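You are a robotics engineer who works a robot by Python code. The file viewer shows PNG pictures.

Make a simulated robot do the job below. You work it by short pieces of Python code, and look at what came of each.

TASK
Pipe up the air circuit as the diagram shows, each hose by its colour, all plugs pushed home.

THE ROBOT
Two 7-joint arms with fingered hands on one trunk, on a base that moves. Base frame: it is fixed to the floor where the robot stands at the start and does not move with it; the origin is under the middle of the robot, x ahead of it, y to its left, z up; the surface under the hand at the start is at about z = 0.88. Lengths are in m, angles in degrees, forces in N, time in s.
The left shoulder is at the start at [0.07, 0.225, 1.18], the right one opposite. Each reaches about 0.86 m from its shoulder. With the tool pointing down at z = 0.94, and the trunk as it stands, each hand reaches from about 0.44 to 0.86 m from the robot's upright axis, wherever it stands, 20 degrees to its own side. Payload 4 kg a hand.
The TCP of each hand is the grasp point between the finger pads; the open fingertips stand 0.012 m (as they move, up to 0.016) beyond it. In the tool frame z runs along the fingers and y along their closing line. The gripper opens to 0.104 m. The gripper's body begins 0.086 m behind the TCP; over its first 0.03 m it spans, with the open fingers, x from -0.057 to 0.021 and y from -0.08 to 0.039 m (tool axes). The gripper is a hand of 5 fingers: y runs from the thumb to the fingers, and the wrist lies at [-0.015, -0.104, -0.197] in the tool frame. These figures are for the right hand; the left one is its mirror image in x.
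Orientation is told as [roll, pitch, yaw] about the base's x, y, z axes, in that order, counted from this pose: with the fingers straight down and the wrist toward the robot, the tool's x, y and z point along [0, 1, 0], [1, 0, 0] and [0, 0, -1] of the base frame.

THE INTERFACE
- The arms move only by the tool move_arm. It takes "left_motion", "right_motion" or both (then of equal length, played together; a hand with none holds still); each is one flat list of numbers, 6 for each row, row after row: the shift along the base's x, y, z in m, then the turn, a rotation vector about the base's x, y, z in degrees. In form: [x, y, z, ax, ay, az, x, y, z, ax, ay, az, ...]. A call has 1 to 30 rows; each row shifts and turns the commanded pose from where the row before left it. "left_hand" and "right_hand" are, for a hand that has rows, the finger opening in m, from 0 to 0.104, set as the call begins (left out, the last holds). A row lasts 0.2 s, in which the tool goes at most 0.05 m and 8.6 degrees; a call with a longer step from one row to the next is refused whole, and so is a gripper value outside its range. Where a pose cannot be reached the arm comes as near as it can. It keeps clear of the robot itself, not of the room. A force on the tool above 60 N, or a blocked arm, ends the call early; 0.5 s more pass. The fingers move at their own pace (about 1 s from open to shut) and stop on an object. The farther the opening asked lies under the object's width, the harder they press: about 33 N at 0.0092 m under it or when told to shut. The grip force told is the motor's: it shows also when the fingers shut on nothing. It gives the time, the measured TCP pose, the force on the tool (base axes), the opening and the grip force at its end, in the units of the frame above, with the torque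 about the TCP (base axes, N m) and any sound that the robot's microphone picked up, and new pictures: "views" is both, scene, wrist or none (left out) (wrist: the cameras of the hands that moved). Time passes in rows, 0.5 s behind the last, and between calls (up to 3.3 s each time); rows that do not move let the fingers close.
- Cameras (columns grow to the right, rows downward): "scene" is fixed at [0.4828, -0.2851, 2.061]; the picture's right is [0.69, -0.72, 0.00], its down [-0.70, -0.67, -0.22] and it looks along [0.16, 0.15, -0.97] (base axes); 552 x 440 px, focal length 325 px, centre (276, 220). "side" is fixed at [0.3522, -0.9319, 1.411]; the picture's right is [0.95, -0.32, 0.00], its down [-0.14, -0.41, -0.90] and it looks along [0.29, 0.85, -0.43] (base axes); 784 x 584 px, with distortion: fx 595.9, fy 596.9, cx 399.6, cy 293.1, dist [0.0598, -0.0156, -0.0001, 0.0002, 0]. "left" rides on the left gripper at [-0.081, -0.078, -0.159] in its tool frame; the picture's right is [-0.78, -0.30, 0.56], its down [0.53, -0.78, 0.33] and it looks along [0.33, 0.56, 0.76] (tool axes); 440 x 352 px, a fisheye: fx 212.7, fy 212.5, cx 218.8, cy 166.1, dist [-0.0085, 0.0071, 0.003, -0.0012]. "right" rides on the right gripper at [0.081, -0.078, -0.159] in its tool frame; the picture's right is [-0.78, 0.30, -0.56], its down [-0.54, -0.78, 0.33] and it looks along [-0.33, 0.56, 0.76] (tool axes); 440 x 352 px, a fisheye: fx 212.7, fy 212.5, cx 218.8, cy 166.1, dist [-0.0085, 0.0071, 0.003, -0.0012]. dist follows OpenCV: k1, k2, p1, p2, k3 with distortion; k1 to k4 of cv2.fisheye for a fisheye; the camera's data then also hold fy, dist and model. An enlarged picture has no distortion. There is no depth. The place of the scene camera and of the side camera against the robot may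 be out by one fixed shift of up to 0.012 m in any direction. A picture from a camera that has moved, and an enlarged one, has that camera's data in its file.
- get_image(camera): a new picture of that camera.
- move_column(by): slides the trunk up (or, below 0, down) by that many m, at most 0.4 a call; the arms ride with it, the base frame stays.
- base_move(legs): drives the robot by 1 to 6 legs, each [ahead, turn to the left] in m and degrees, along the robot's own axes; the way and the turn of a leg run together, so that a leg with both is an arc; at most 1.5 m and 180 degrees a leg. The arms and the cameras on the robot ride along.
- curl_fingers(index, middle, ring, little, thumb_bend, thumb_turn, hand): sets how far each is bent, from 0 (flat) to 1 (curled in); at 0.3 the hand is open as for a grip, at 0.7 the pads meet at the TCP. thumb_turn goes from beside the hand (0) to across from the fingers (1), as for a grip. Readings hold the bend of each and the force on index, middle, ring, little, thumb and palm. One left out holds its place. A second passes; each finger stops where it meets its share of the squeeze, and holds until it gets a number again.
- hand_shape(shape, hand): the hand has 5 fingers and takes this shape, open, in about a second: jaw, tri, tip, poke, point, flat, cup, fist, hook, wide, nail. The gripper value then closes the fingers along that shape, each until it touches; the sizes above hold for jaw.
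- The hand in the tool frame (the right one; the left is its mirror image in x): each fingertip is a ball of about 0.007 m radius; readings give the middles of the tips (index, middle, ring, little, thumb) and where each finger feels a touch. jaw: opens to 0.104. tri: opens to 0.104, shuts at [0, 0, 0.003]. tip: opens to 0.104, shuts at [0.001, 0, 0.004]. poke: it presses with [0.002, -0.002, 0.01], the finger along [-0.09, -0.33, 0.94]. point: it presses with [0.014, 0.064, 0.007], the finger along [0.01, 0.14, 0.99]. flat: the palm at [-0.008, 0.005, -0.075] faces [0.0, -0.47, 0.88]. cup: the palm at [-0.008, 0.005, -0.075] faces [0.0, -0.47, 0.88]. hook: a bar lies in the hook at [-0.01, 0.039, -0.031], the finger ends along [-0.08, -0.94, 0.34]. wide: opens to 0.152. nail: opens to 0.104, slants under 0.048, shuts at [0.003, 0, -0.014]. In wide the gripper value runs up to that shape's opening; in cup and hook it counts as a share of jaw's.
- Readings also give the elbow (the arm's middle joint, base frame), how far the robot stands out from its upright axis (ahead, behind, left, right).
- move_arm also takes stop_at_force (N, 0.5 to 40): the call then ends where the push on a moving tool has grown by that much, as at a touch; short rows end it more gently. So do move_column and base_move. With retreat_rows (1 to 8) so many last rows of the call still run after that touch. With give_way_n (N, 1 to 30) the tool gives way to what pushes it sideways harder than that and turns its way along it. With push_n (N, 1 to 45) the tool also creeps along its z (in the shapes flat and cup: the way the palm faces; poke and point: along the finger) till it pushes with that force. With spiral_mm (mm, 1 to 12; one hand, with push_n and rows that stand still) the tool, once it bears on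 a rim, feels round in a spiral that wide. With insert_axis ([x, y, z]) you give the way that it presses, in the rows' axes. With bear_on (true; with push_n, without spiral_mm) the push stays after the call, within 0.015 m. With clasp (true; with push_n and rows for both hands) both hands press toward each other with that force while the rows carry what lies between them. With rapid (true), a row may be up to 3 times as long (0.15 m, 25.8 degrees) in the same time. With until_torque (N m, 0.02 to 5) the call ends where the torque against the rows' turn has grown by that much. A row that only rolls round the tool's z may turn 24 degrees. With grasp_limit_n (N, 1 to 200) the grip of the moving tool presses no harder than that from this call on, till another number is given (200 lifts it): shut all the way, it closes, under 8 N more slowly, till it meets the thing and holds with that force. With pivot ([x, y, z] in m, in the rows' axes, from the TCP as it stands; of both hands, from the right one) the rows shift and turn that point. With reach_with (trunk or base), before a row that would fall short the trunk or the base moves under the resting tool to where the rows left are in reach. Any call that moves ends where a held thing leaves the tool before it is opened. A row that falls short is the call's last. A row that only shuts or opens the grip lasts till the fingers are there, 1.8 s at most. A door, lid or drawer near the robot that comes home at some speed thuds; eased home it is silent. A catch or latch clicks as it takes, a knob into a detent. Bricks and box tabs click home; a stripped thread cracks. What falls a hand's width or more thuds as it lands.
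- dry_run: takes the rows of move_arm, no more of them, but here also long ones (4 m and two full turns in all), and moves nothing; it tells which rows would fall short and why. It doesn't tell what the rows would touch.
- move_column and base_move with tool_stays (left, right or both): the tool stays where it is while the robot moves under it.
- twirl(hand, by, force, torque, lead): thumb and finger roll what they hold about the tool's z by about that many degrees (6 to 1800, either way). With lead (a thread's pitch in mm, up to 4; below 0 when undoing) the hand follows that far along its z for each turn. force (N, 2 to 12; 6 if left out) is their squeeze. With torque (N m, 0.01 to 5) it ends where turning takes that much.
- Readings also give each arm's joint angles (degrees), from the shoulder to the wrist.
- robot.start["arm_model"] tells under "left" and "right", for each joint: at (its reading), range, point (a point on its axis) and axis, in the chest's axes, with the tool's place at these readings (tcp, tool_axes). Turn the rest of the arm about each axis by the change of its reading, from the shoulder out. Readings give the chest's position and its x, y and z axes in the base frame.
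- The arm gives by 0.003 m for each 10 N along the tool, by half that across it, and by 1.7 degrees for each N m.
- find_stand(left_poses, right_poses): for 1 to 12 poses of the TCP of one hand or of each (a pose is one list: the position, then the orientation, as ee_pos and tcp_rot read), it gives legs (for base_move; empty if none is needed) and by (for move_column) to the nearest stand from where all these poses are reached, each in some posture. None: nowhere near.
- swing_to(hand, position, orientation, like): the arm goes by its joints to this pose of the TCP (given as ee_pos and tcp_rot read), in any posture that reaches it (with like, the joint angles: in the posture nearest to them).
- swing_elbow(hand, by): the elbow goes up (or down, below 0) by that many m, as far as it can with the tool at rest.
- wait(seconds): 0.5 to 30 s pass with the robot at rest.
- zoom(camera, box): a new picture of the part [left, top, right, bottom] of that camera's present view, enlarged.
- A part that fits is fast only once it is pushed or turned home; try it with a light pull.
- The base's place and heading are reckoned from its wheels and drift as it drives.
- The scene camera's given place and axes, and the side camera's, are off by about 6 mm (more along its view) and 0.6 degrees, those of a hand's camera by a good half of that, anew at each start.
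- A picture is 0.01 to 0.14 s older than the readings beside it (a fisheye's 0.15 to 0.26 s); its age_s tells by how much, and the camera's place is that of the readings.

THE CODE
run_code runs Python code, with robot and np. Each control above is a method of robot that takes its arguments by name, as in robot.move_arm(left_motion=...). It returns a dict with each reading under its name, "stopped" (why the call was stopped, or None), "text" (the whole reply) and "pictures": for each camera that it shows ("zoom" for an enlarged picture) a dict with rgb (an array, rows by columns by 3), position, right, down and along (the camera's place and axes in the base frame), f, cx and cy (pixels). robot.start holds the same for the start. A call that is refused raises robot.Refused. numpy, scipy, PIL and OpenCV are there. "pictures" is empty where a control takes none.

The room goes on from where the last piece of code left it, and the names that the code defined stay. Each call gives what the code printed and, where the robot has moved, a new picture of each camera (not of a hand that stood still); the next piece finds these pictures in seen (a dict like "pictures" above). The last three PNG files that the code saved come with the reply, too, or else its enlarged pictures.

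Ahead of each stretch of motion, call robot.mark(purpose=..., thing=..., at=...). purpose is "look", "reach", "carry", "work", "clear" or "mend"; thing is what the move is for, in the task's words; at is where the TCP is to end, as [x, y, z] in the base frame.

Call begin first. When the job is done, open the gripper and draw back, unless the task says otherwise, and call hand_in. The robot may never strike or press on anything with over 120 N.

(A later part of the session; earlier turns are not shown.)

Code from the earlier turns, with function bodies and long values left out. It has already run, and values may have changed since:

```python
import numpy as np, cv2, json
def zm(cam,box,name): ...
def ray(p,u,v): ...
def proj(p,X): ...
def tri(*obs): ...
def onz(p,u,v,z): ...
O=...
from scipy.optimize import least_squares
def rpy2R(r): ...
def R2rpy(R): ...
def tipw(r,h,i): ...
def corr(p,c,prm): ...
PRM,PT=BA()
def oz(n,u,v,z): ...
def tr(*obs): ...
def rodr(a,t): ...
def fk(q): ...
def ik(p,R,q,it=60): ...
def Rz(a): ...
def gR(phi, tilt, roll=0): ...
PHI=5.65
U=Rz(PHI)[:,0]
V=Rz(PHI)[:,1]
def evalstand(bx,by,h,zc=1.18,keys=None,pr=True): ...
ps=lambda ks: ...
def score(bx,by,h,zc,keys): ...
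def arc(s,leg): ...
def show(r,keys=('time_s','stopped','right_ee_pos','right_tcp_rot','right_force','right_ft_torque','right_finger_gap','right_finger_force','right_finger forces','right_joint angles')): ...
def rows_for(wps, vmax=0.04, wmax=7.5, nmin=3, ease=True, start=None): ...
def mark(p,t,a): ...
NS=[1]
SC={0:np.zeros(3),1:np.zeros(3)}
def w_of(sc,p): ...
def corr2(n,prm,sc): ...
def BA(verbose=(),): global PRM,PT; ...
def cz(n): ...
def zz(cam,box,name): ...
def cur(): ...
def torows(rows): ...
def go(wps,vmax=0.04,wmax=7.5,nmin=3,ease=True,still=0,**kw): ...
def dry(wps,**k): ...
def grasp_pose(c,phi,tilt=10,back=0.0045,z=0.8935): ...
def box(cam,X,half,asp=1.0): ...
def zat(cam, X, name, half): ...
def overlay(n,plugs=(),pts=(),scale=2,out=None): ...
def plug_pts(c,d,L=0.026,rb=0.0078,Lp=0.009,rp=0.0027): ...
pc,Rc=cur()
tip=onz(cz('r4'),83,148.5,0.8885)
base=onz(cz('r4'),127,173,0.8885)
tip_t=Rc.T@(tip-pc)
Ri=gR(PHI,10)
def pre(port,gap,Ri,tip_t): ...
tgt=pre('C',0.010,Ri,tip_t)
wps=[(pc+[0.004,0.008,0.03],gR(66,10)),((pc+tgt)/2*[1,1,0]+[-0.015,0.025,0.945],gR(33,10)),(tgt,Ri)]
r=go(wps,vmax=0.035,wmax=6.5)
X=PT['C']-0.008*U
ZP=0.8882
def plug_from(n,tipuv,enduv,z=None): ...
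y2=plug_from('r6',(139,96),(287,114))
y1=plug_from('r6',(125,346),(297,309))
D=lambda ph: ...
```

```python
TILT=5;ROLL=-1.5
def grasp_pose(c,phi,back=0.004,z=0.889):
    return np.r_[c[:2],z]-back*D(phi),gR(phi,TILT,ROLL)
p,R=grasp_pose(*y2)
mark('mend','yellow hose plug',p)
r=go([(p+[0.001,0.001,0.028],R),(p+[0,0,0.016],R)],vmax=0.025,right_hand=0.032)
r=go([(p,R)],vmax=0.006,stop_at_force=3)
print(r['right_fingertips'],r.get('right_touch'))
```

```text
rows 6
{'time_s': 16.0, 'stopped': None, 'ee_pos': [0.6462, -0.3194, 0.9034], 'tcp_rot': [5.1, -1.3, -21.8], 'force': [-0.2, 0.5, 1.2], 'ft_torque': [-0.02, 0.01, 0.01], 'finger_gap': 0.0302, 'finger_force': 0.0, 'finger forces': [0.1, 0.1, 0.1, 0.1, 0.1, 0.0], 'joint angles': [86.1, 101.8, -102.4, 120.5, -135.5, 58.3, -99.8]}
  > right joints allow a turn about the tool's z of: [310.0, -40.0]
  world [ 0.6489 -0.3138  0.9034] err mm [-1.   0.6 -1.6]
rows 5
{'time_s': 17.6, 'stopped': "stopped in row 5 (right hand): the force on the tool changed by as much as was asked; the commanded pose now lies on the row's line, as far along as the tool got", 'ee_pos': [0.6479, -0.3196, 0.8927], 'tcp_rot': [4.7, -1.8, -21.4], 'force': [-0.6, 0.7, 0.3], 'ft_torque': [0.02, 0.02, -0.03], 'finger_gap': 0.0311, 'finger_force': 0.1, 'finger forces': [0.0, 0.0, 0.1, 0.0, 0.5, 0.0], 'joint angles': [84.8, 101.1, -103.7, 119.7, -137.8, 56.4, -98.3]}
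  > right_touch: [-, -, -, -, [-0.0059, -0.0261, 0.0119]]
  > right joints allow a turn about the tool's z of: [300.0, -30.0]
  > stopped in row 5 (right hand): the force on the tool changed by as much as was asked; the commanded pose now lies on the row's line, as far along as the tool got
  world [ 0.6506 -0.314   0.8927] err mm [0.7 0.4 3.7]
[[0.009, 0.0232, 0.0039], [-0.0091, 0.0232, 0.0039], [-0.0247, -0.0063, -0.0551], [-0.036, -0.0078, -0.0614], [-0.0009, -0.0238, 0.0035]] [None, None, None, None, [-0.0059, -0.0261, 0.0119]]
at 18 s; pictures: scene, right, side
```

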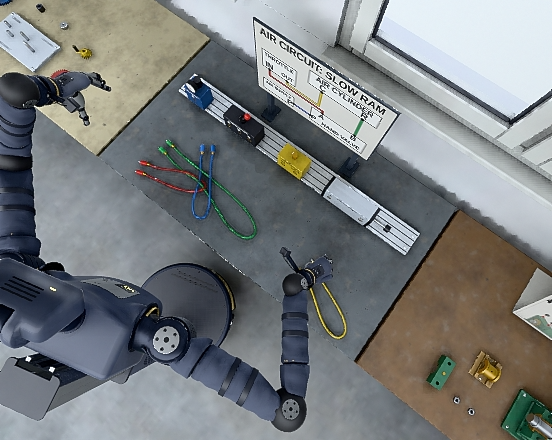

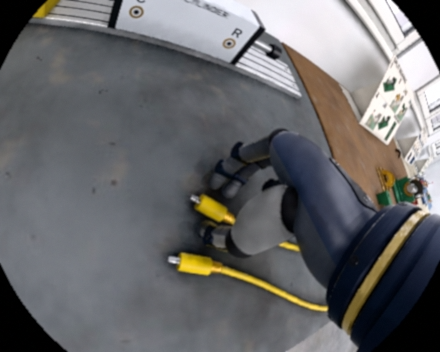

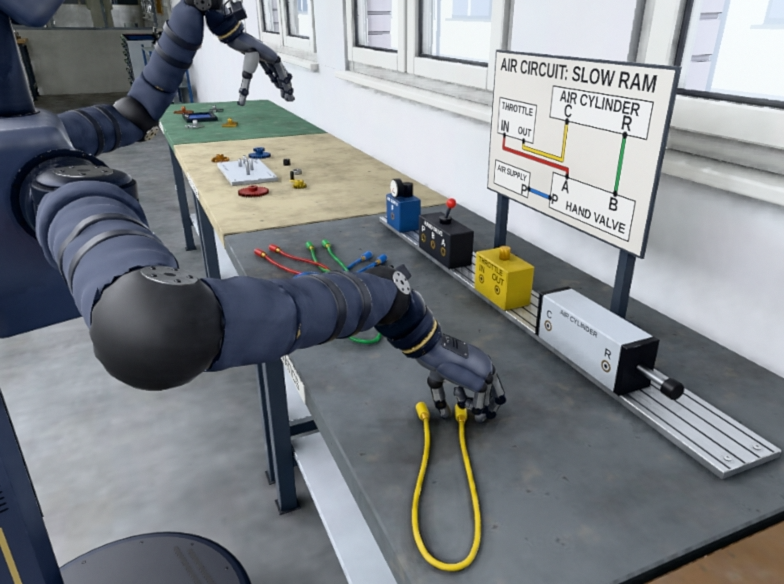

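```python
r=show(robot.move_arm(right_motion=[0,0,-0.0012,0,0,0]+[0.]*6*3,right_hand=0.0,grasp_limit_n=12))
print(r['right_fingertips'],cur()[0])
zat('right',cur()[0],'r7',35);zat('side',cur()[0],'s7',35)
for n in('r7','s7'):overlay(n,[(y2[0],D(y2[1]))],[w_of(SC[1],tipw(r,'right',i)) for i in (0,1,4)],scale=2 if n[0]=='r' else 1)
```

```text
{'time_s': 18.9, 'stopped': None, 'ee_pos': [0.648, -0.3194, 0.8926], 'tcp_rot': [4.8, -1.8, -21.4], 'force': [-0.2, 0.4, 3.4], 'ft_torque': [0.03, 0.01, -0.01], 'finger_gap': 0.0089, 'finger_force': 12.2, 'finger forces': [2.3, 2.5, 0.0, 0.1, 6.0, 0.0], 'joint angles': [84.8, 101.1, -103.7, 119.7, -138.0, 56.3, -98.1]}
  > right_mean force: [-0.13, -0.05, 2.83]
  > right_touch: [[0.0089, 0.0057, 0.0049], [-0.0101, 0.0053, 0.0055], -, -, [0.0002, -0.0109, 0.0062]]
  > right joints allow a turn about the tool's z of: [300.0, -30.0]
[[0.009, 0.0106, 0.0033], [-0.009, 0.0112, 0.0041], [-0.0252, -0.0072, -0.0555], [-0.036, -0.0078, -0.0614], [0.0001, -0.0147, 0.0026]] [ 0.6507 -0.3138  0.8926]
at 19 s; pictures: scene, right, side, s7.png, r7_o.png, s7_o.png
```

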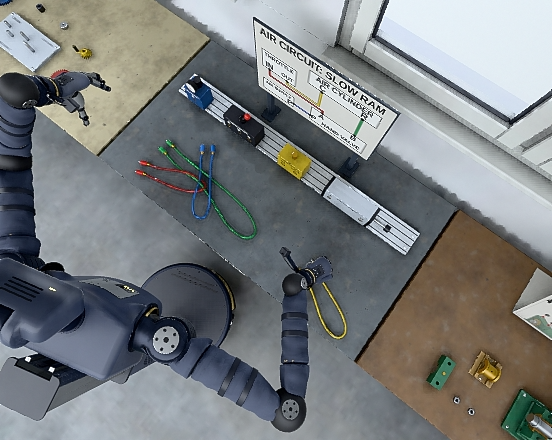

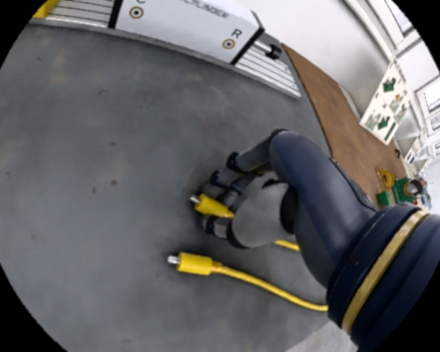

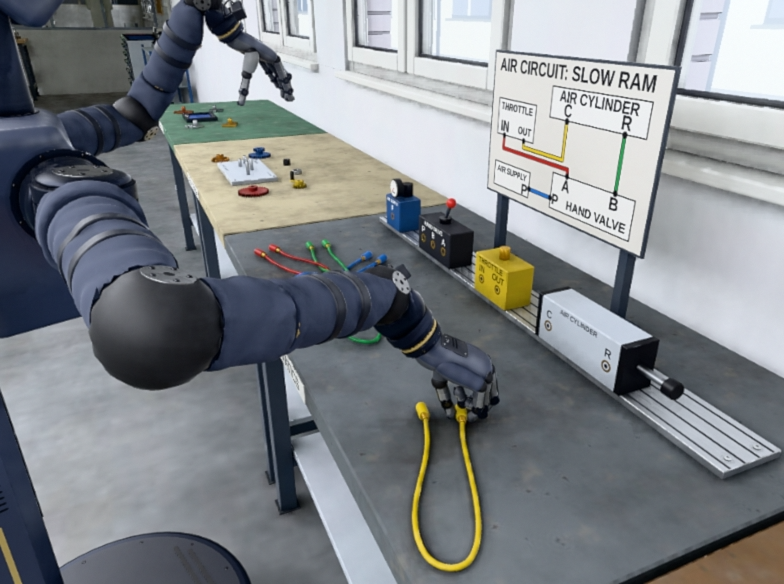

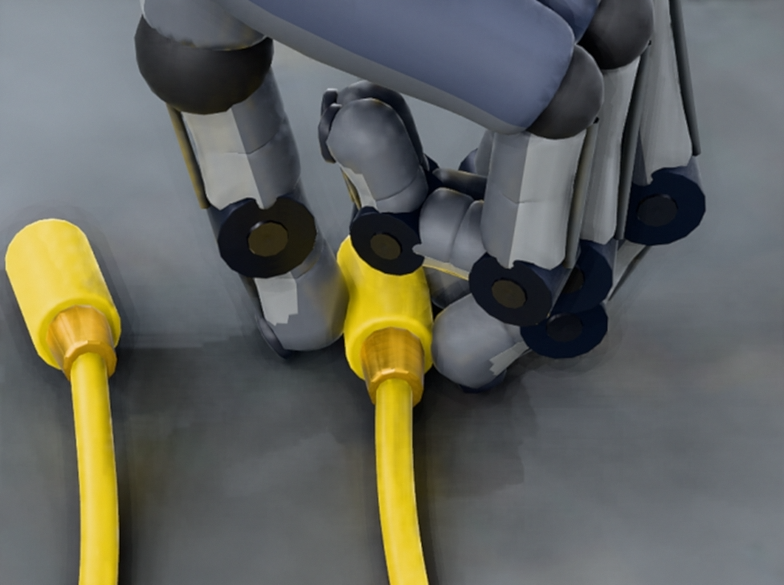

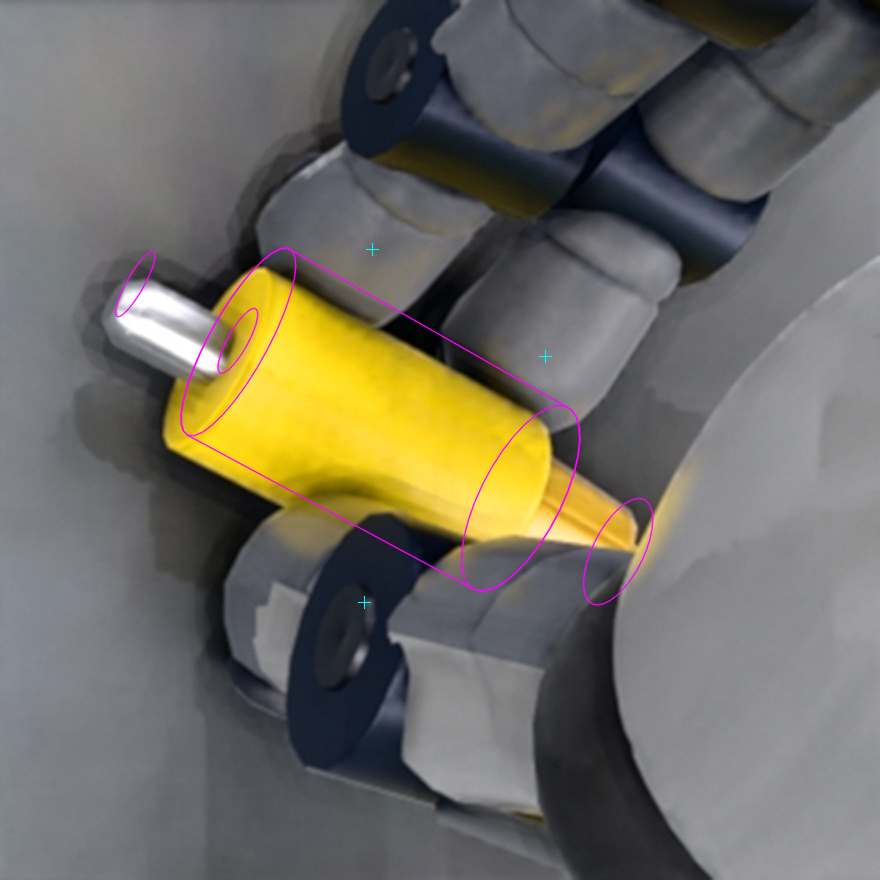

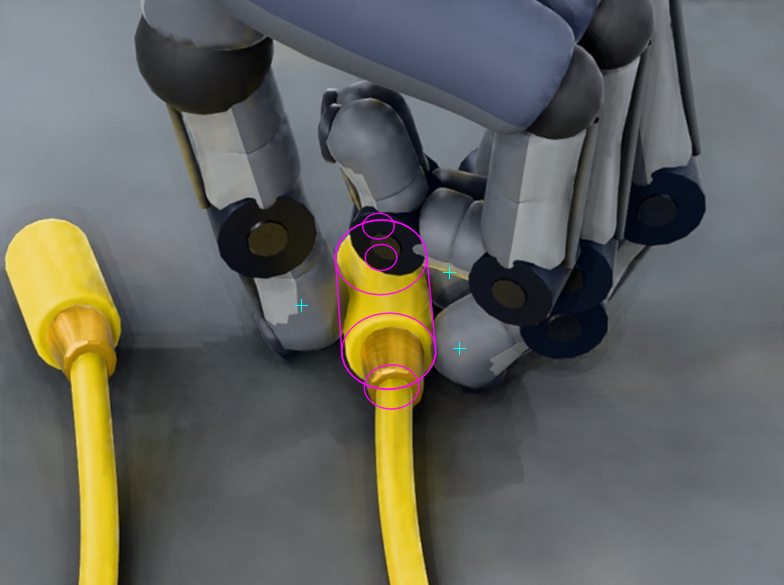

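```python
pc,Rc=cur()
Ri=gR(PHI,TILT,ROLL)
tip=onz(cz('r7'),60,155,ZP);tip_t=Rc.T@(tip-pc);print(tip_t)
tgt=pre('C',0.010,Ri,tip_t)
mark('carry','yellow hose plug to cylinder port C',tgt)
r=go([(pc+[0.004,0.008,0.022],gR(67,TILT,ROLL))],vmax=0.009,still=2)
print(r['right_fingertips'])
zz('right',[172,170,242,240],'r8');zat('side',cur()[0],'s8',35)
```

```text
[ 0.025  -0.0031  0.0064]
rows 7
{'time_s': 20.4, 'stopped': None, 'ee_pos': [0.6527, -0.3124, 0.9125], 'tcp_rot': [4.9, -1.4, -23.4], 'force': [-0.2, -0.6, -1.0], 'ft_torque': [0.02, -0.04, 0.03], 'finger_gap': 0.0097, 'finger_force': 11.8, 'finger forces': [5.4, 5.3, 0.0, 0.0, 10.8, 0.0], 'joint angles': [85.9, 100.1, -100.4, 120.7, -134.9, 61.6, -98.1]}
  > right_mean force: [0.11, -0.31, 0.36]
  > right_touch: [[0.0091, 0.0062, 0.0058], [-0.0074, 0.0063, 0.0038], -, -, [-0.0002, -0.009, 0.004]]
  > right joints allow a turn about the tool's z of: [300.0, -40.0]
  world [ 0.6553 -0.3067  0.9125] err mm [ 0.6 -1.  -2.1]
[[0.0083, 0.0109, 0.0044], [-0.0077, 0.0114, 0.0038], [-0.025, -0.005, -0.0648], [-0.0372, -0.0059, -0.0704], [0.0001, -0.0144, 0.0031]]
at 20 s; pictures: scene, right, side, r8.png, s8.png
```

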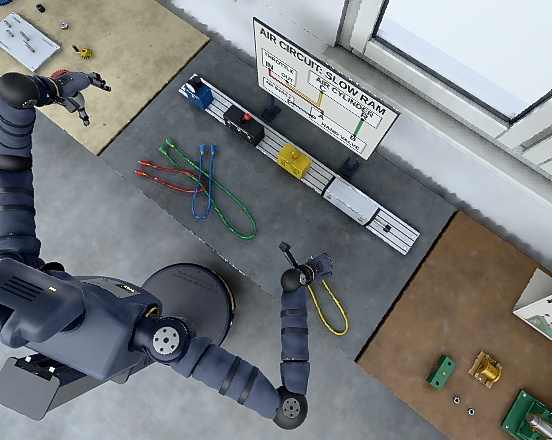

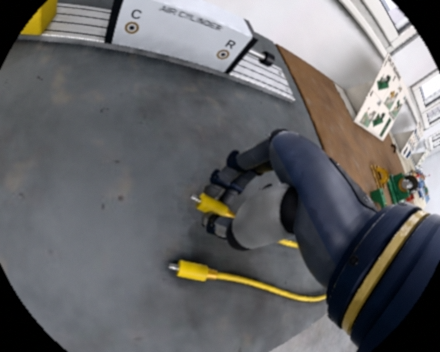

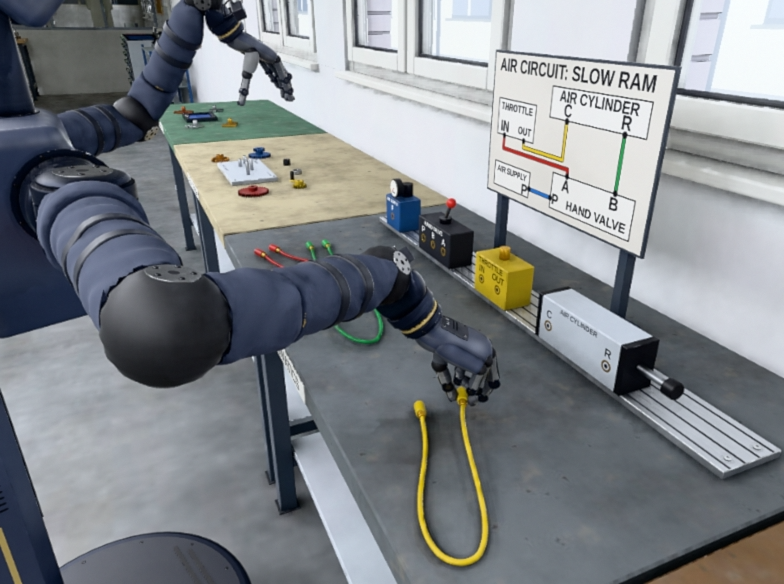

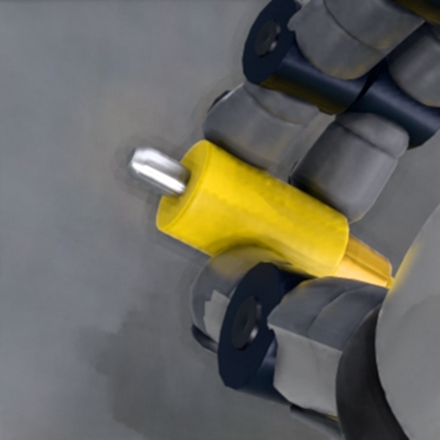

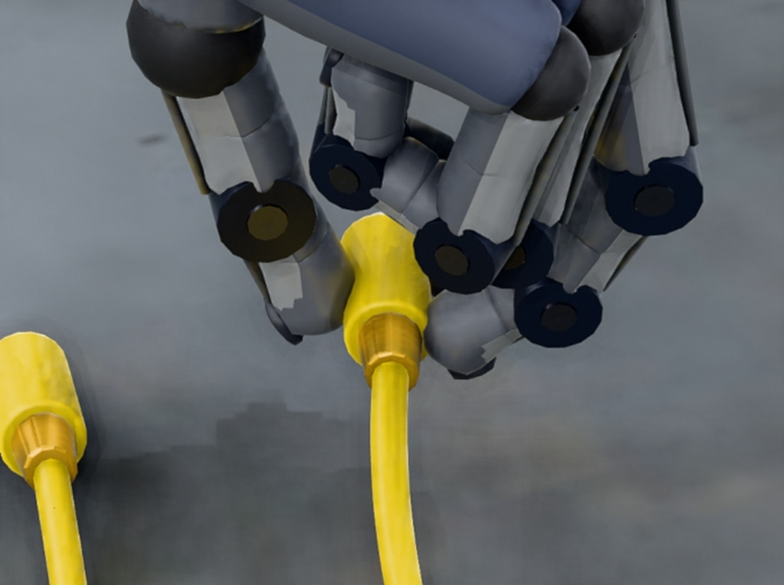

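```python
pc,Rc=cur();print(proj(cz('r8'),pc+Rc@tip_t))
wps=[((pc+tgt)/2*[1,1,0]+[-0.015,0.022,0.938],gR(33,TILT,ROLL)),(tgt,Ri)]
r=go(wps,vmax=0.035,wmax=6.5)
print(r['right_fingertips'])
X=PT['C']-0.012*U
zat('right',X,'r9',30);zat('side',X,'s9',30);zat('scene',X,'t9',25)
pc,Rc=cur()
for n in('r9','s9','t9'):print(n,proj(cz(n),pc+Rc@tip_t),proj(cz(n),PT['C']))
```

```text
[143.3292 167.8462]
rows 12
{'time_s': 23.3, 'stopped': None, 'ee_pos': [0.827, -0.1982, 0.9294], 'tcp_rot': [4.9, -1.5, -84.8], 'force': [-0.4, 0.2, -0.6], 'ft_torque': [-0.02, 0.0, 0.03], 'finger_gap': 0.0098, 'finger_force': 12.1, 'finger forces': [5.2, 5.4, 0.0, 0.0, 10.5, 0.0], 'joint angles': [84.0, 42.7, -91.2, 59.9, -125.7, 101.4, -56.0]}
  > right_touch: [[0.0092, 0.0064, 0.005], [-0.009, 0.0063, 0.0031], -, -, [-0.0001, -0.0092, 0.0046]]
  > right joints allow a turn about the tool's z of: [40.0, -110.0]
  world [ 0.8286 -0.191   0.9294] err mm [ 0.3 -0.5  1. ]
[[0.0092, 0.0097, 0.0034], [-0.0077, 0.0114, 0.0038], [-0.025, -0.005, -0.0648], [-0.0372, -0.0059, -0.0704], [0.0001, -0.0144, 0.0031]]
r9 [219.2488 196.8658] [147.5915 165.6934]
s9 [406.5643 286.2163] [451.4427 278.4569]
t9 [281.4808 215.4328] [294.1741 197.3357]
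at 23 s; pictures: scene, right, side, r9.png, s9.png, t9.png
```

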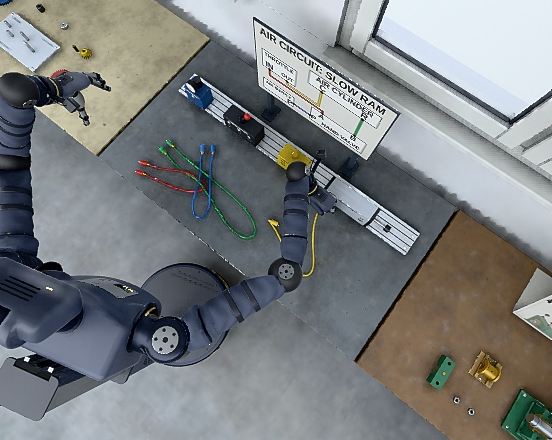

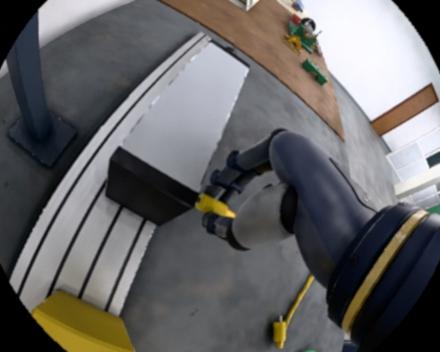

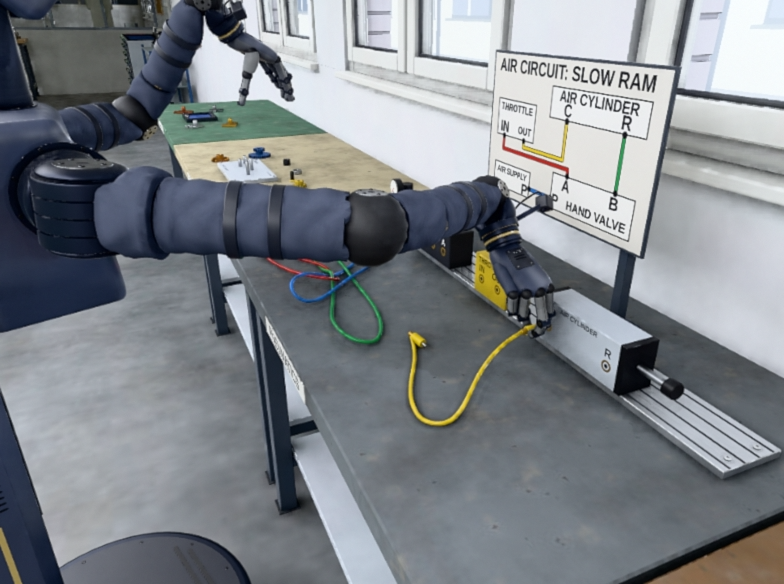

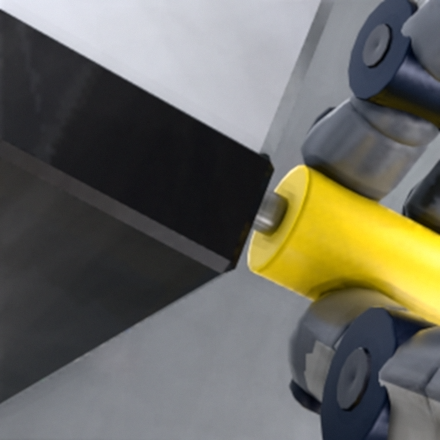

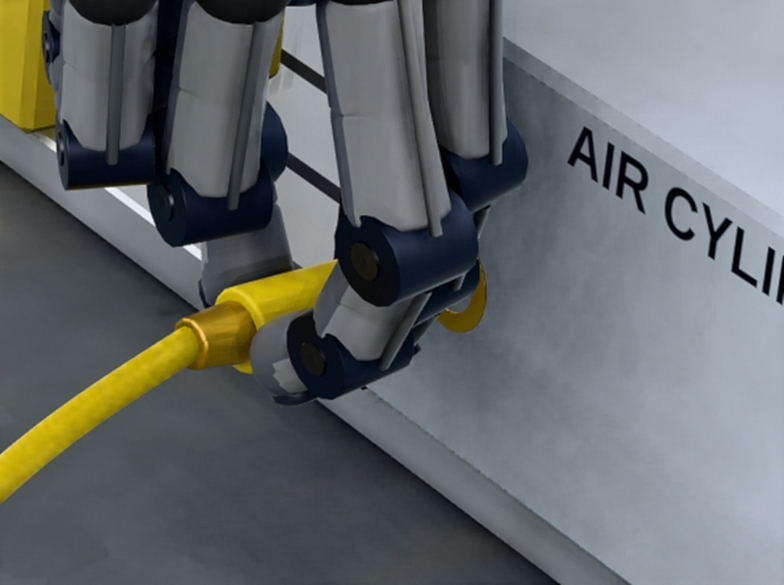

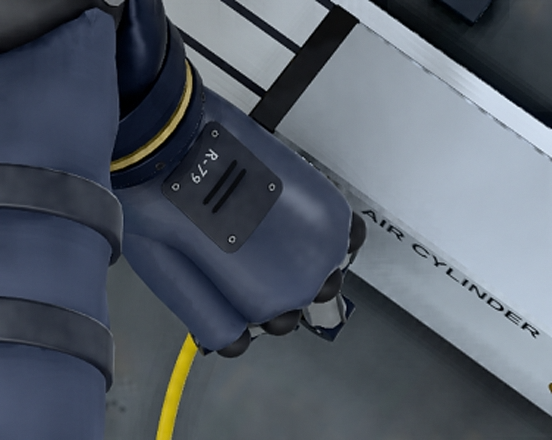

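```python
def fit_plug(obs,c0,d0,sc=0.004,sd=0.15):
    # obs: (view,type,u,v[,s]) type 'ax' point on axis at s; 'sil' body silhouette; 'rim' on rim at s
    a=np.cross(d0,[0,0,1]);a/=np.linalg.norm(a);b=np.cross(d0,a)
    P={o[0]:cz(o[0]) for o in obs}
    def un(x):
        d=d0+x[3]*a+x[4]*b;return c0+x[:3],d/np.linalg.norm(d)
    def res(x):
        c,d=un(x);r=list(x[:3]/sc)+list(x[3:]/sd)
        for o in obs:
            O_,e=ray(P[o[0]],o[2],o[3])
            if o[1]=='ax':
                w=c+o[4]*d-O_;r+=list((w-(w@e)*e)/0.0004)
            elif o[1]=='sil':
                n=np.cross(e,d);n/=np.linalg.norm(n);r.append((abs((c-O_)@n)-0.0078)/0.00025)
        return r
    s=least_squares(res,np.zeros(5),x_scale=[.001]*3+[.03]*2);c,d=un(s.x)
    print('res',np.round(s.fun,1));return c,d
def report(c,d,port):
    tip=c+0.022*d;e=tip-PT[port];pc,Rc=cur()
    print('tip-port (u,v,z) mm',np.round([e@U*1e3,e@V*1e3,e[2]*1e3],1),'heading',np.degrees(np.arctan2(d[1],d[0])).round(1),'pitch up',np.degrees(np.arcsin(d[2])).round(1),'tool tip',Rc.T@(tip-pc),'tool d',Rc.T@d)
pc,Rc=cur()
c0=pc+Rc@tip_t-0.022*U
obs=[('r9','ax',278,214,0.013),('r9','sil',315,170),('r9','sil',436,227),('r9','sil',262,277),('r9','sil',305,296),
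('s9','sil',240,286),('s9','sil',330,263),('s9','ax',188,343,-0.0225),('s9','ax',240,330,-0.013)]
c,d=fit_plug(obs,c0,U);report(c,d,'C')
overlay('r9',[(c,d)],[PT['C']]);overlay('s9',[(c,d)],[PT['C']],scale=1)
zz('side',[385,315,455,368],'s9y')
```

```text
res [-0.  -0.5  0.  -0.1  0.2 -2.6  0.4  0.5 -2.   1.6 -0.1 -1.3 -1.1  0.8
  2.4 -1.2  0.4  0.4 -0.7 -0.7]
tip-port (u,v,z) mm [-10.1  -2.2   0.5] heading 6.4 pitch up -1.4 tool tip [ 0.0247 -0.0014  0.0069] tool d [ 0.9939 -0.0126  0.1096]
at 23 s; pictures: r9_o.png, s9_o.png, s9y.png
```

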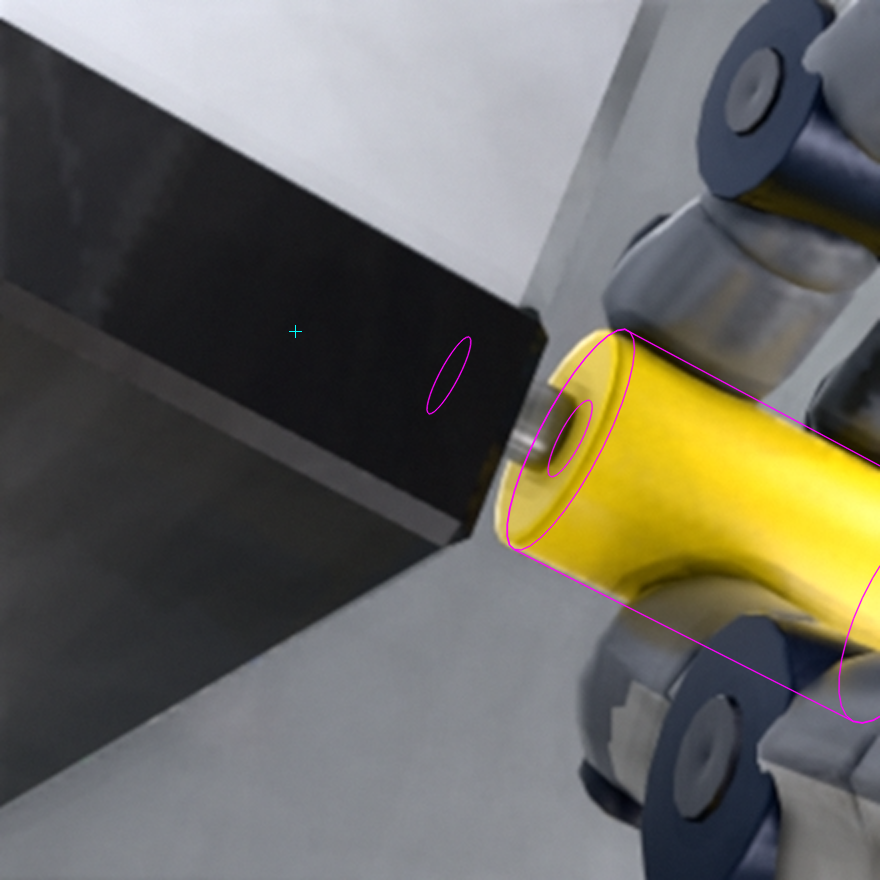

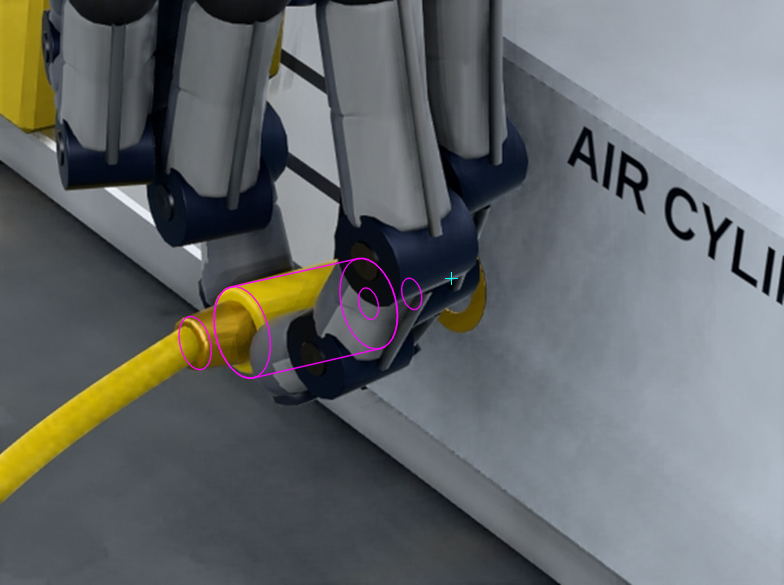

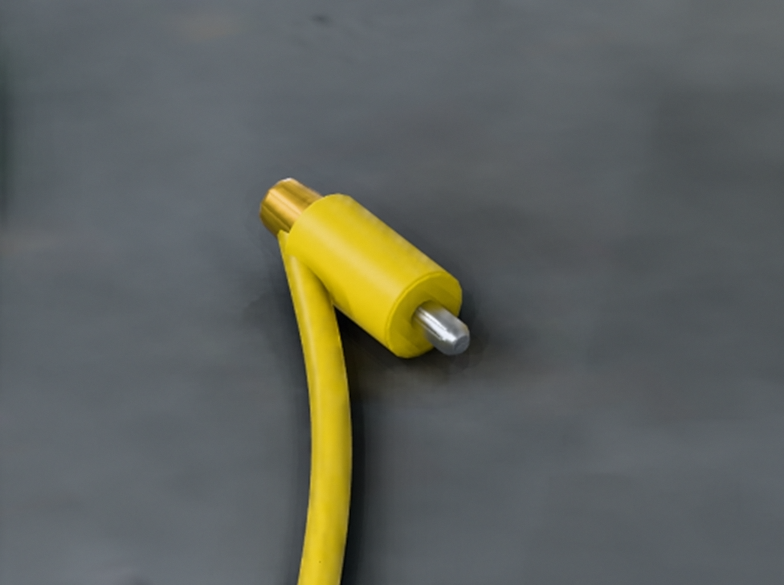

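```python
pc,Rc=cur();P0=pc.copy()
e=c+0.022*d-PT['C'];lat=-(e-(e@U)*U);tip_t=Rc.T@(c+0.022*d-pc)
home=pc+lat+(-(e@U)+0.009)*U
mark('work','yellow hose plug into cylinder port C',home)
r=go([(pc+lat+0.006*U,Rc),(home,Rc)],vmax=0.004,stop_at_force=5)
def depth(port):
    pc,Rc=cur();e=pc+Rc@tip_t-PT[port];print('tip-port (u,v,z) mm',np.round([e@U*1e3,e@V*1e3,e[2]*1e3],1))
depth('C');print(r['right_fingertips'])
zat('side',PT['C']-0.012*U,'s10',30);zz('right',[172,170,242,240],'r10')
```

```text
rows 7
{'time_s': 24.8, 'stopped': "stopped in row 5 (right hand): the force on the tool changed by as much as was asked; the commanded pose now lies on the row's line, as far along as the tool got", 'ee_pos': [0.8358, -0.1934, 0.9293], 'tcp_rot': [4.9, -1.7, -84.7], 'force': [-0.7, -0.9, 0.0], 'ft_torque': [0.01, 0.03, 0.01], 'finger_gap': 0.0103, 'finger_force': 12.1, 'finger forces': [6.2, 5.4, 0.0, 0.2, 11.3, 0.0], 'joint angles': [84.1, 40.8, -91.4, 56.5, -125.9, 100.4, -57.2]}
  > right_touch: [[0.0094, 0.0055, 0.0048], [-0.0087, 0.0068, 0.0033], -, -, [0.0001, -0.0076, 0.0034]]
  > right joints allow a turn about the tool's z of: [30.0, -110.0]
  > stopped in row 5 (right hand): the force on the tool changed by as much as was asked; the commanded pose now lies on the row's line, as far along as the tool got
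  world [ 0.8374 -0.1862  0.9293] err mm [-10.    0.8   0.4]
tip-port (u,v,z) mm [-0.9  1.8  0.4]
[[0.0092, 0.0097, 0.0034], [-0.0089, 0.0123, 0.0044], [-0.025, -0.005, -0.0648], [-0.0376, -0.0044, -0.0715], [0.0001, -0.0144, 0.0031]]
at 25 s; pictures: scene, right, side, s10.png, r10.png
```

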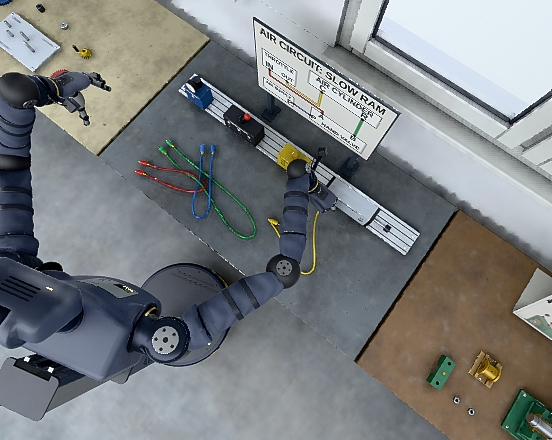

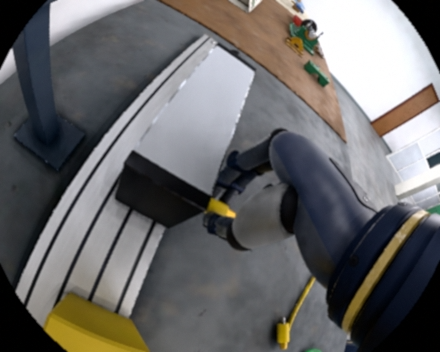

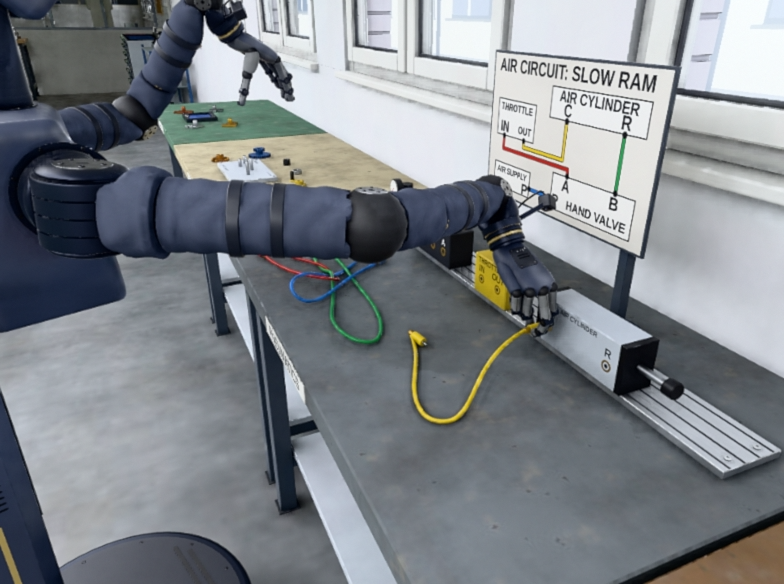

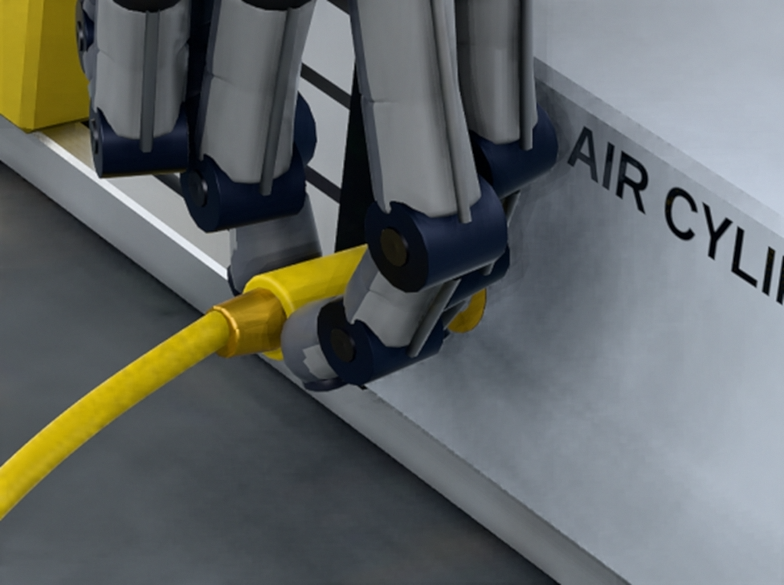

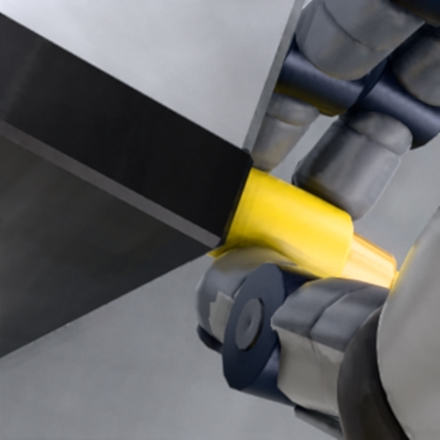

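```python
def ax_r(v): return [float(x) for x in np.array(v)@Rz(np.degrees(SC[NS[0]][2]))]
r=show(robot.move_arm(right_motion=[0.]*6*3,push_n=12,spiral_mm=4,insert_axis=ax_r(U),grasp_limit_n=14))
depth('C');print(r['right_fingertips'])
zat('side',PT['C']-0.012*U,'s11',30);zz('right',[172,170,242,240],'r11')
```

```text
{'time_s': 37.6, 'stopped': 'stopped in row 3 (right hand): it sank and bears again, or is held from two sides; the commanded pose is now the measured one', 'ee_pos': [0.8426, -0.1969, 0.9327], 'tcp_rot': [2.1, -1.5, -84.5], 'force': [-5.1, 0.7, 1.4], 'ft_torque': [-0.02, -0.02, -0.02], 'finger_gap': 0.0093, 'finger_force': 13.7, 'finger forces': [6.5, 5.9, 0.0, 0.0, 11.4, 0.1], 'joint angles': [84.7, 38.0, -91.7, 49.4, -125.0, 100.1, -62.8]}
  > right_mean force: [-6.25, -0.83, 0.37]
  > right_touch: [[0.0088, 0.0066, 0.0049], [-0.0086, 0.0052, 0.0054], -, -, [-0.0001, -0.0095, 0.0047]]
  > right joints allow a turn about the tool's z of: [20.0, -100.0]
  > the right tool went since the first touch: [0.0059, -0.0034, 0.003]
  > stopped in row 3 (right hand): it sank and bears again, or is held from two sides; the commanded pose is now the measured one
tip-port (u,v,z) mm [ 5.3 -2.2  2.6]
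[[0.0092, 0.0097, 0.0034], [-0.0091, 0.01, 0.0037], [-0.025, -0.005, -0.0648], [-0.0376, -0.0044, -0.0715], [0.0, -0.0129, 0.0031]]
at 38 s; pictures: scene, right, side, s11.png, r11.png
```

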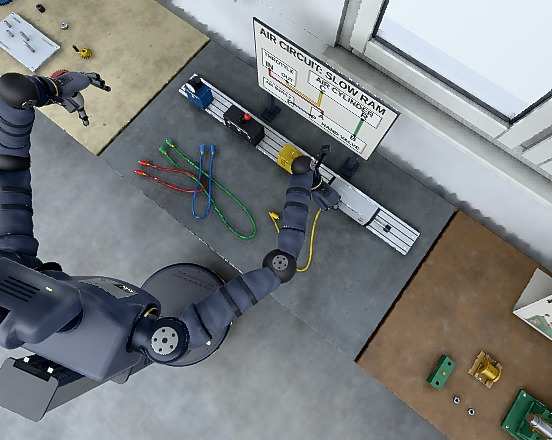

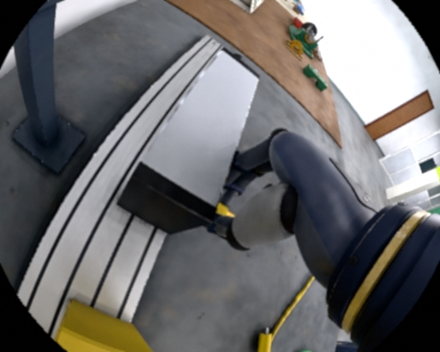

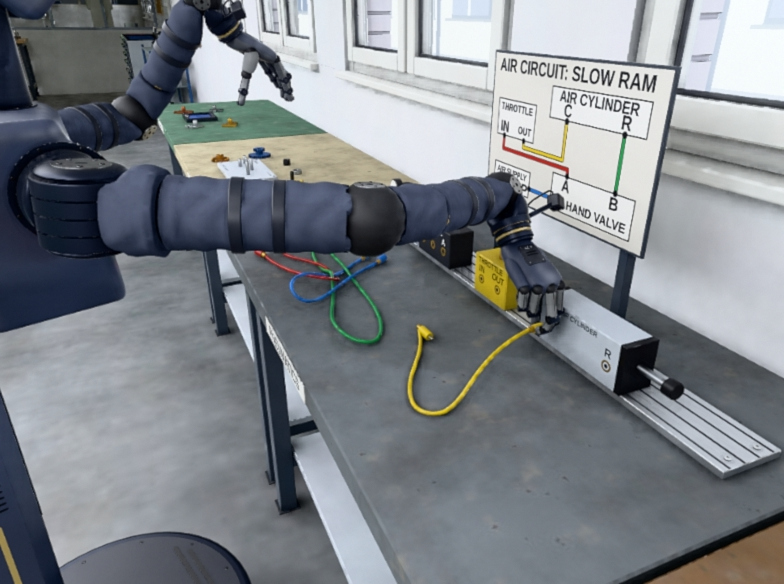

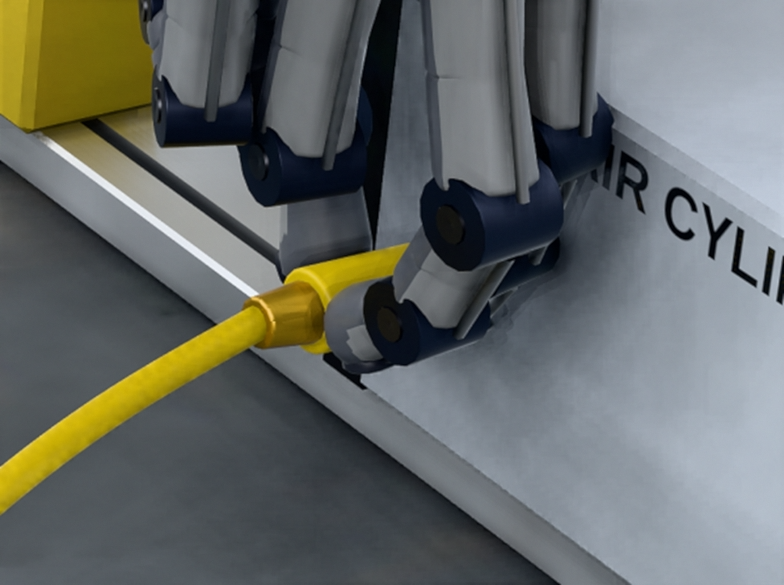

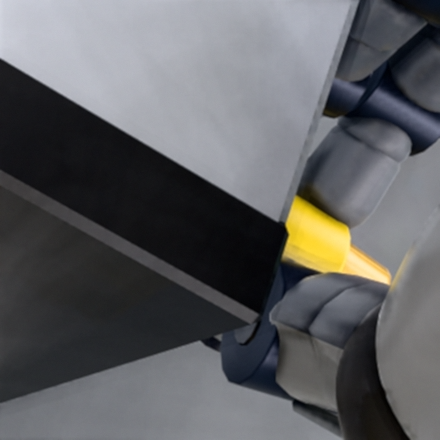

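```python
pc,Rc=cur()
obs=[('r11','sil',302,199),('r11','sil',346,224),('r11','ax',383,283,-0.0225),
('s11','sil',312,265),('s11','sil',402,245),('s11','ax',259,322,-0.0225),('s11','ax',311,309,-0.013)]
c,d=fit_plug(obs,pc+Rc@tip_t-0.022*U,U);report(c,d,'C')
hc=PT['C']-0.013*U
overlay('r11',[(c,d)],[PT['C']]);overlay('s11',[(hc,U)],[PT['C']],scale=2)
print(proj(cz('s11'),hc-0.0225*U),proj(cz('s11'),hc-0.0235*U))
```

```text
res [-0.6 -0.1 -0.3 -0.5  0.5  0.8 -2.  -2.   2.8 -0.5 -0.5 -0.1  2.5 -1.4
  0.3 -0.7 -0.4 -1.3]
tip-port (u,v,z) mm [ 2.9 -0.6 -0.2] heading 10.2 pitch up -4.3 tool tip [ 0.0221 -0.0031  0.0096] tool d [ 0.991  -0.0754  0.1102]
[278.7681 320.5323] [273.8373 321.7337]
at 38 s; pictures: r11_o.png, s11_o.png
```

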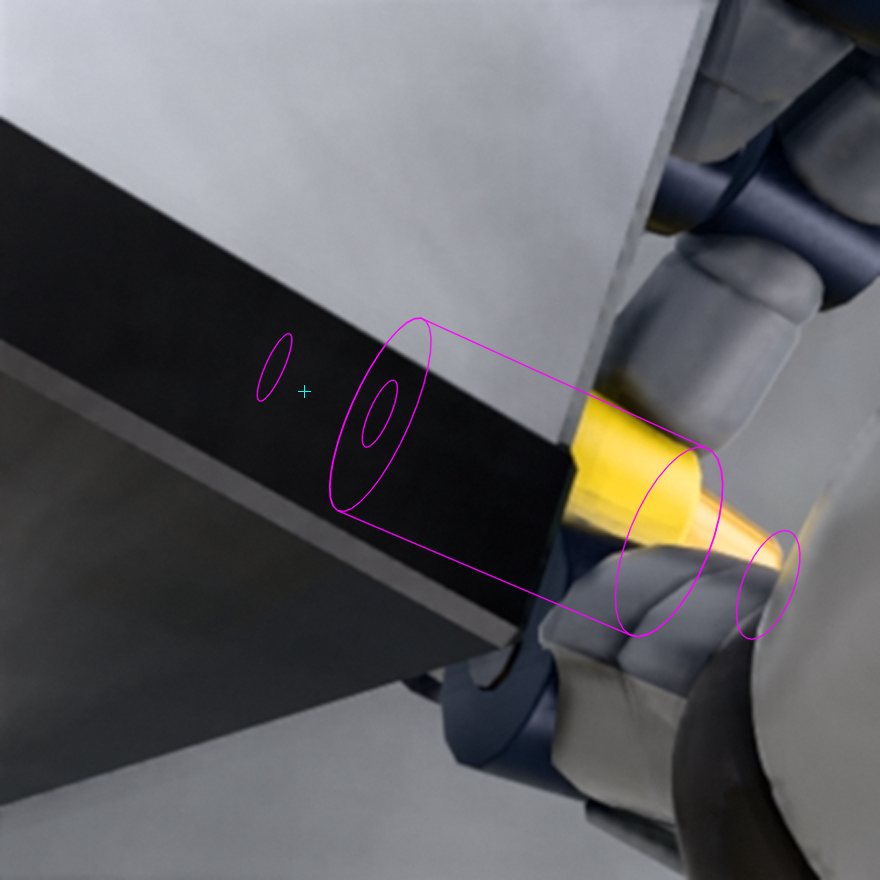

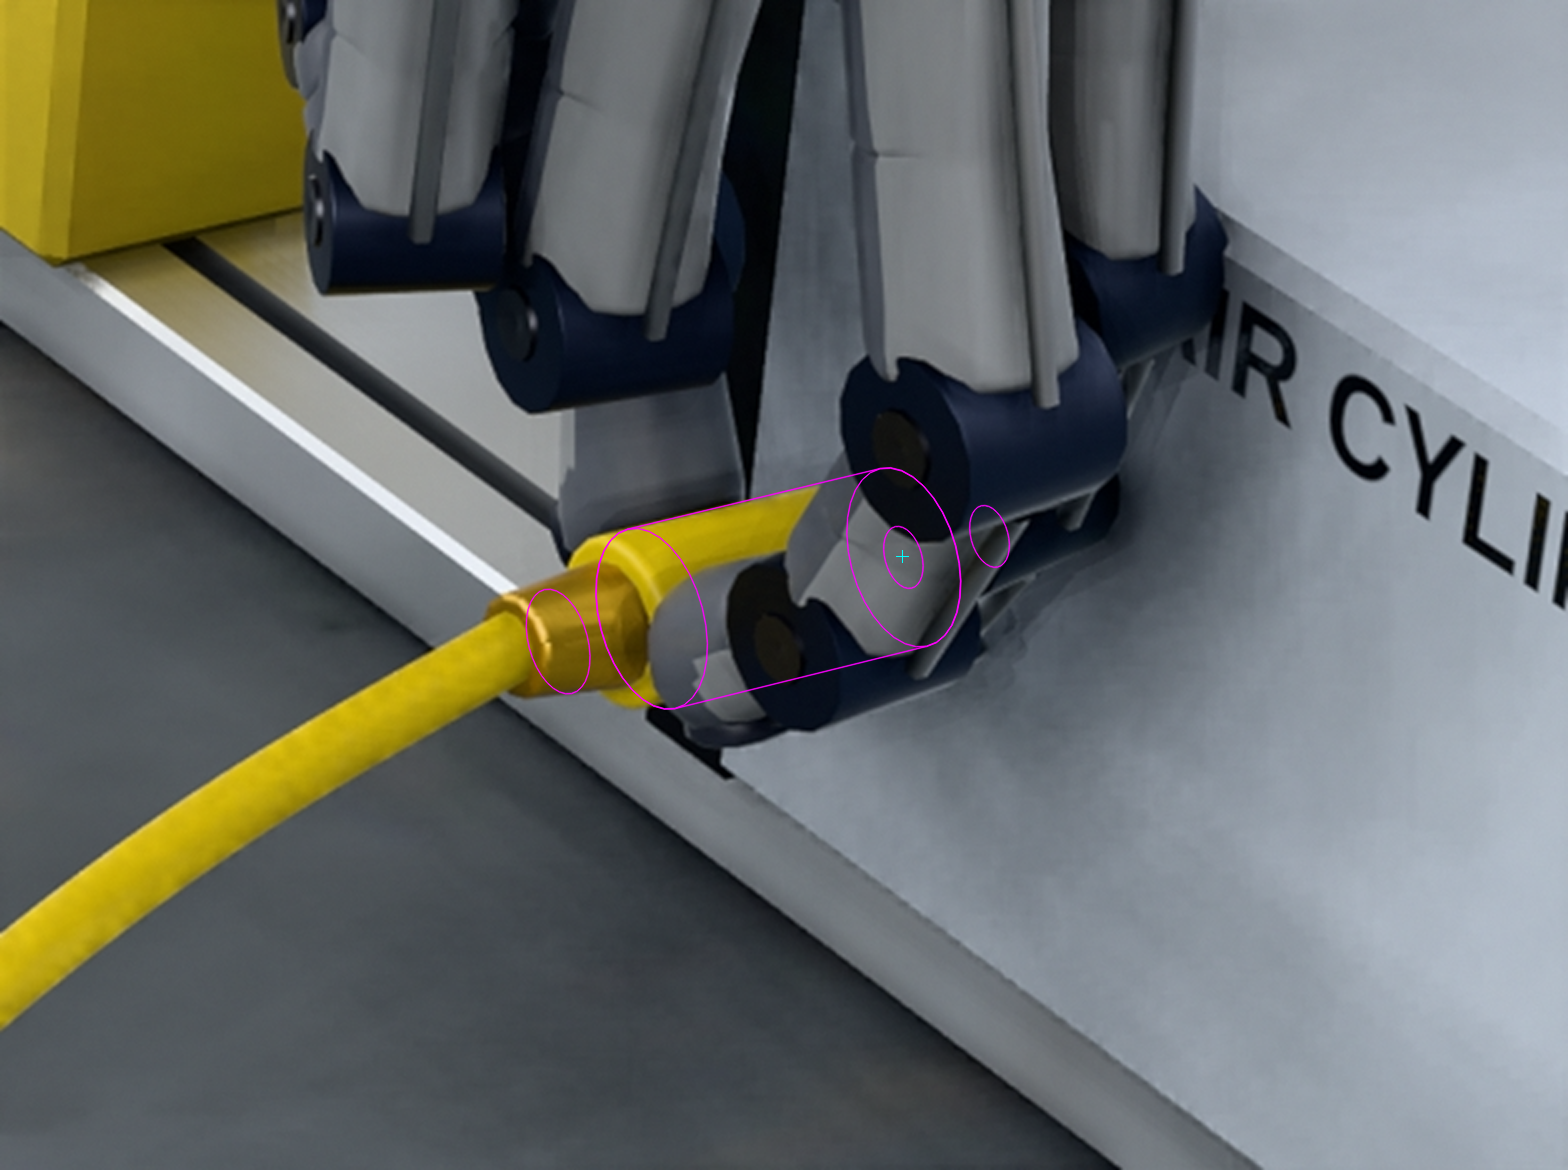

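```python
pc,Rc=cur();tip_t=Rc.T@(PT['C']+0.0057*U-pc)
Rn=gR(PHI-1.5,6.5,ROLL)
p1=PT['C']+0.0057*U-Rn@tip_t
print(p1-pc)
r=go([(p1+0.001*U,Rn),(p1+0.007*U,Rn)],vmax=0.002,wmax=1.5,stop_at_force=14,grasp_limit_n=20)
depth('C');print(r['right_fingertips'])
zat('side',PT['C']-0.012*U,'s12',30);zz('right',[172,170,242,240],'r12')
overlay('s12',[(hc,U)],[PT['C']],scale=1)
```

```text
[-0.0008  0.0007 -0.002 ]
rows 9
{'time_s': 39.8, 'stopped': None, 'ee_pos': [0.8432, -0.199, 0.9306], 'tcp_rot': [6.0, -1.5, -86.5], 'force': [-14.5, -1.9, 1.4], 'ft_torque': [-0.02, 0.08, 0.06], 'finger_gap': 0.0074, 'finger_force': 19.9, 'finger forces': [8.3, 10.3, 0.0, 0.0, 18.5, 0.1], 'joint angles': [84.1, 38.9, -91.5, 51.6, -126.1, 99.0, -57.7]}
  > right_touch: [[0.008, 0.005, 0.0047], [-0.0099, 0.0065, 0.0045], -, -, [-0.0009, -0.0085, 0.0042]]
  > right joints allow a turn about the tool's z of: [20.0, -110.0]
  world [ 0.8448 -0.1917  0.9306] err mm [-5.6 -3.5 -0.1]
tip-port (u,v,z) mm [ 6.7 -3.  -0.4]
[[0.0083, 0.0092, 0.0045], [-0.0104, 0.0107, 0.0041], [-0.025, -0.005, -0.0648], [-0.0376, -0.0044, -0.0715], [-0.0023, -0.0125, 0.0034]]
at 40 s; pictures: scene, right, side, s12.png, r12.png, s12_o.png
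```

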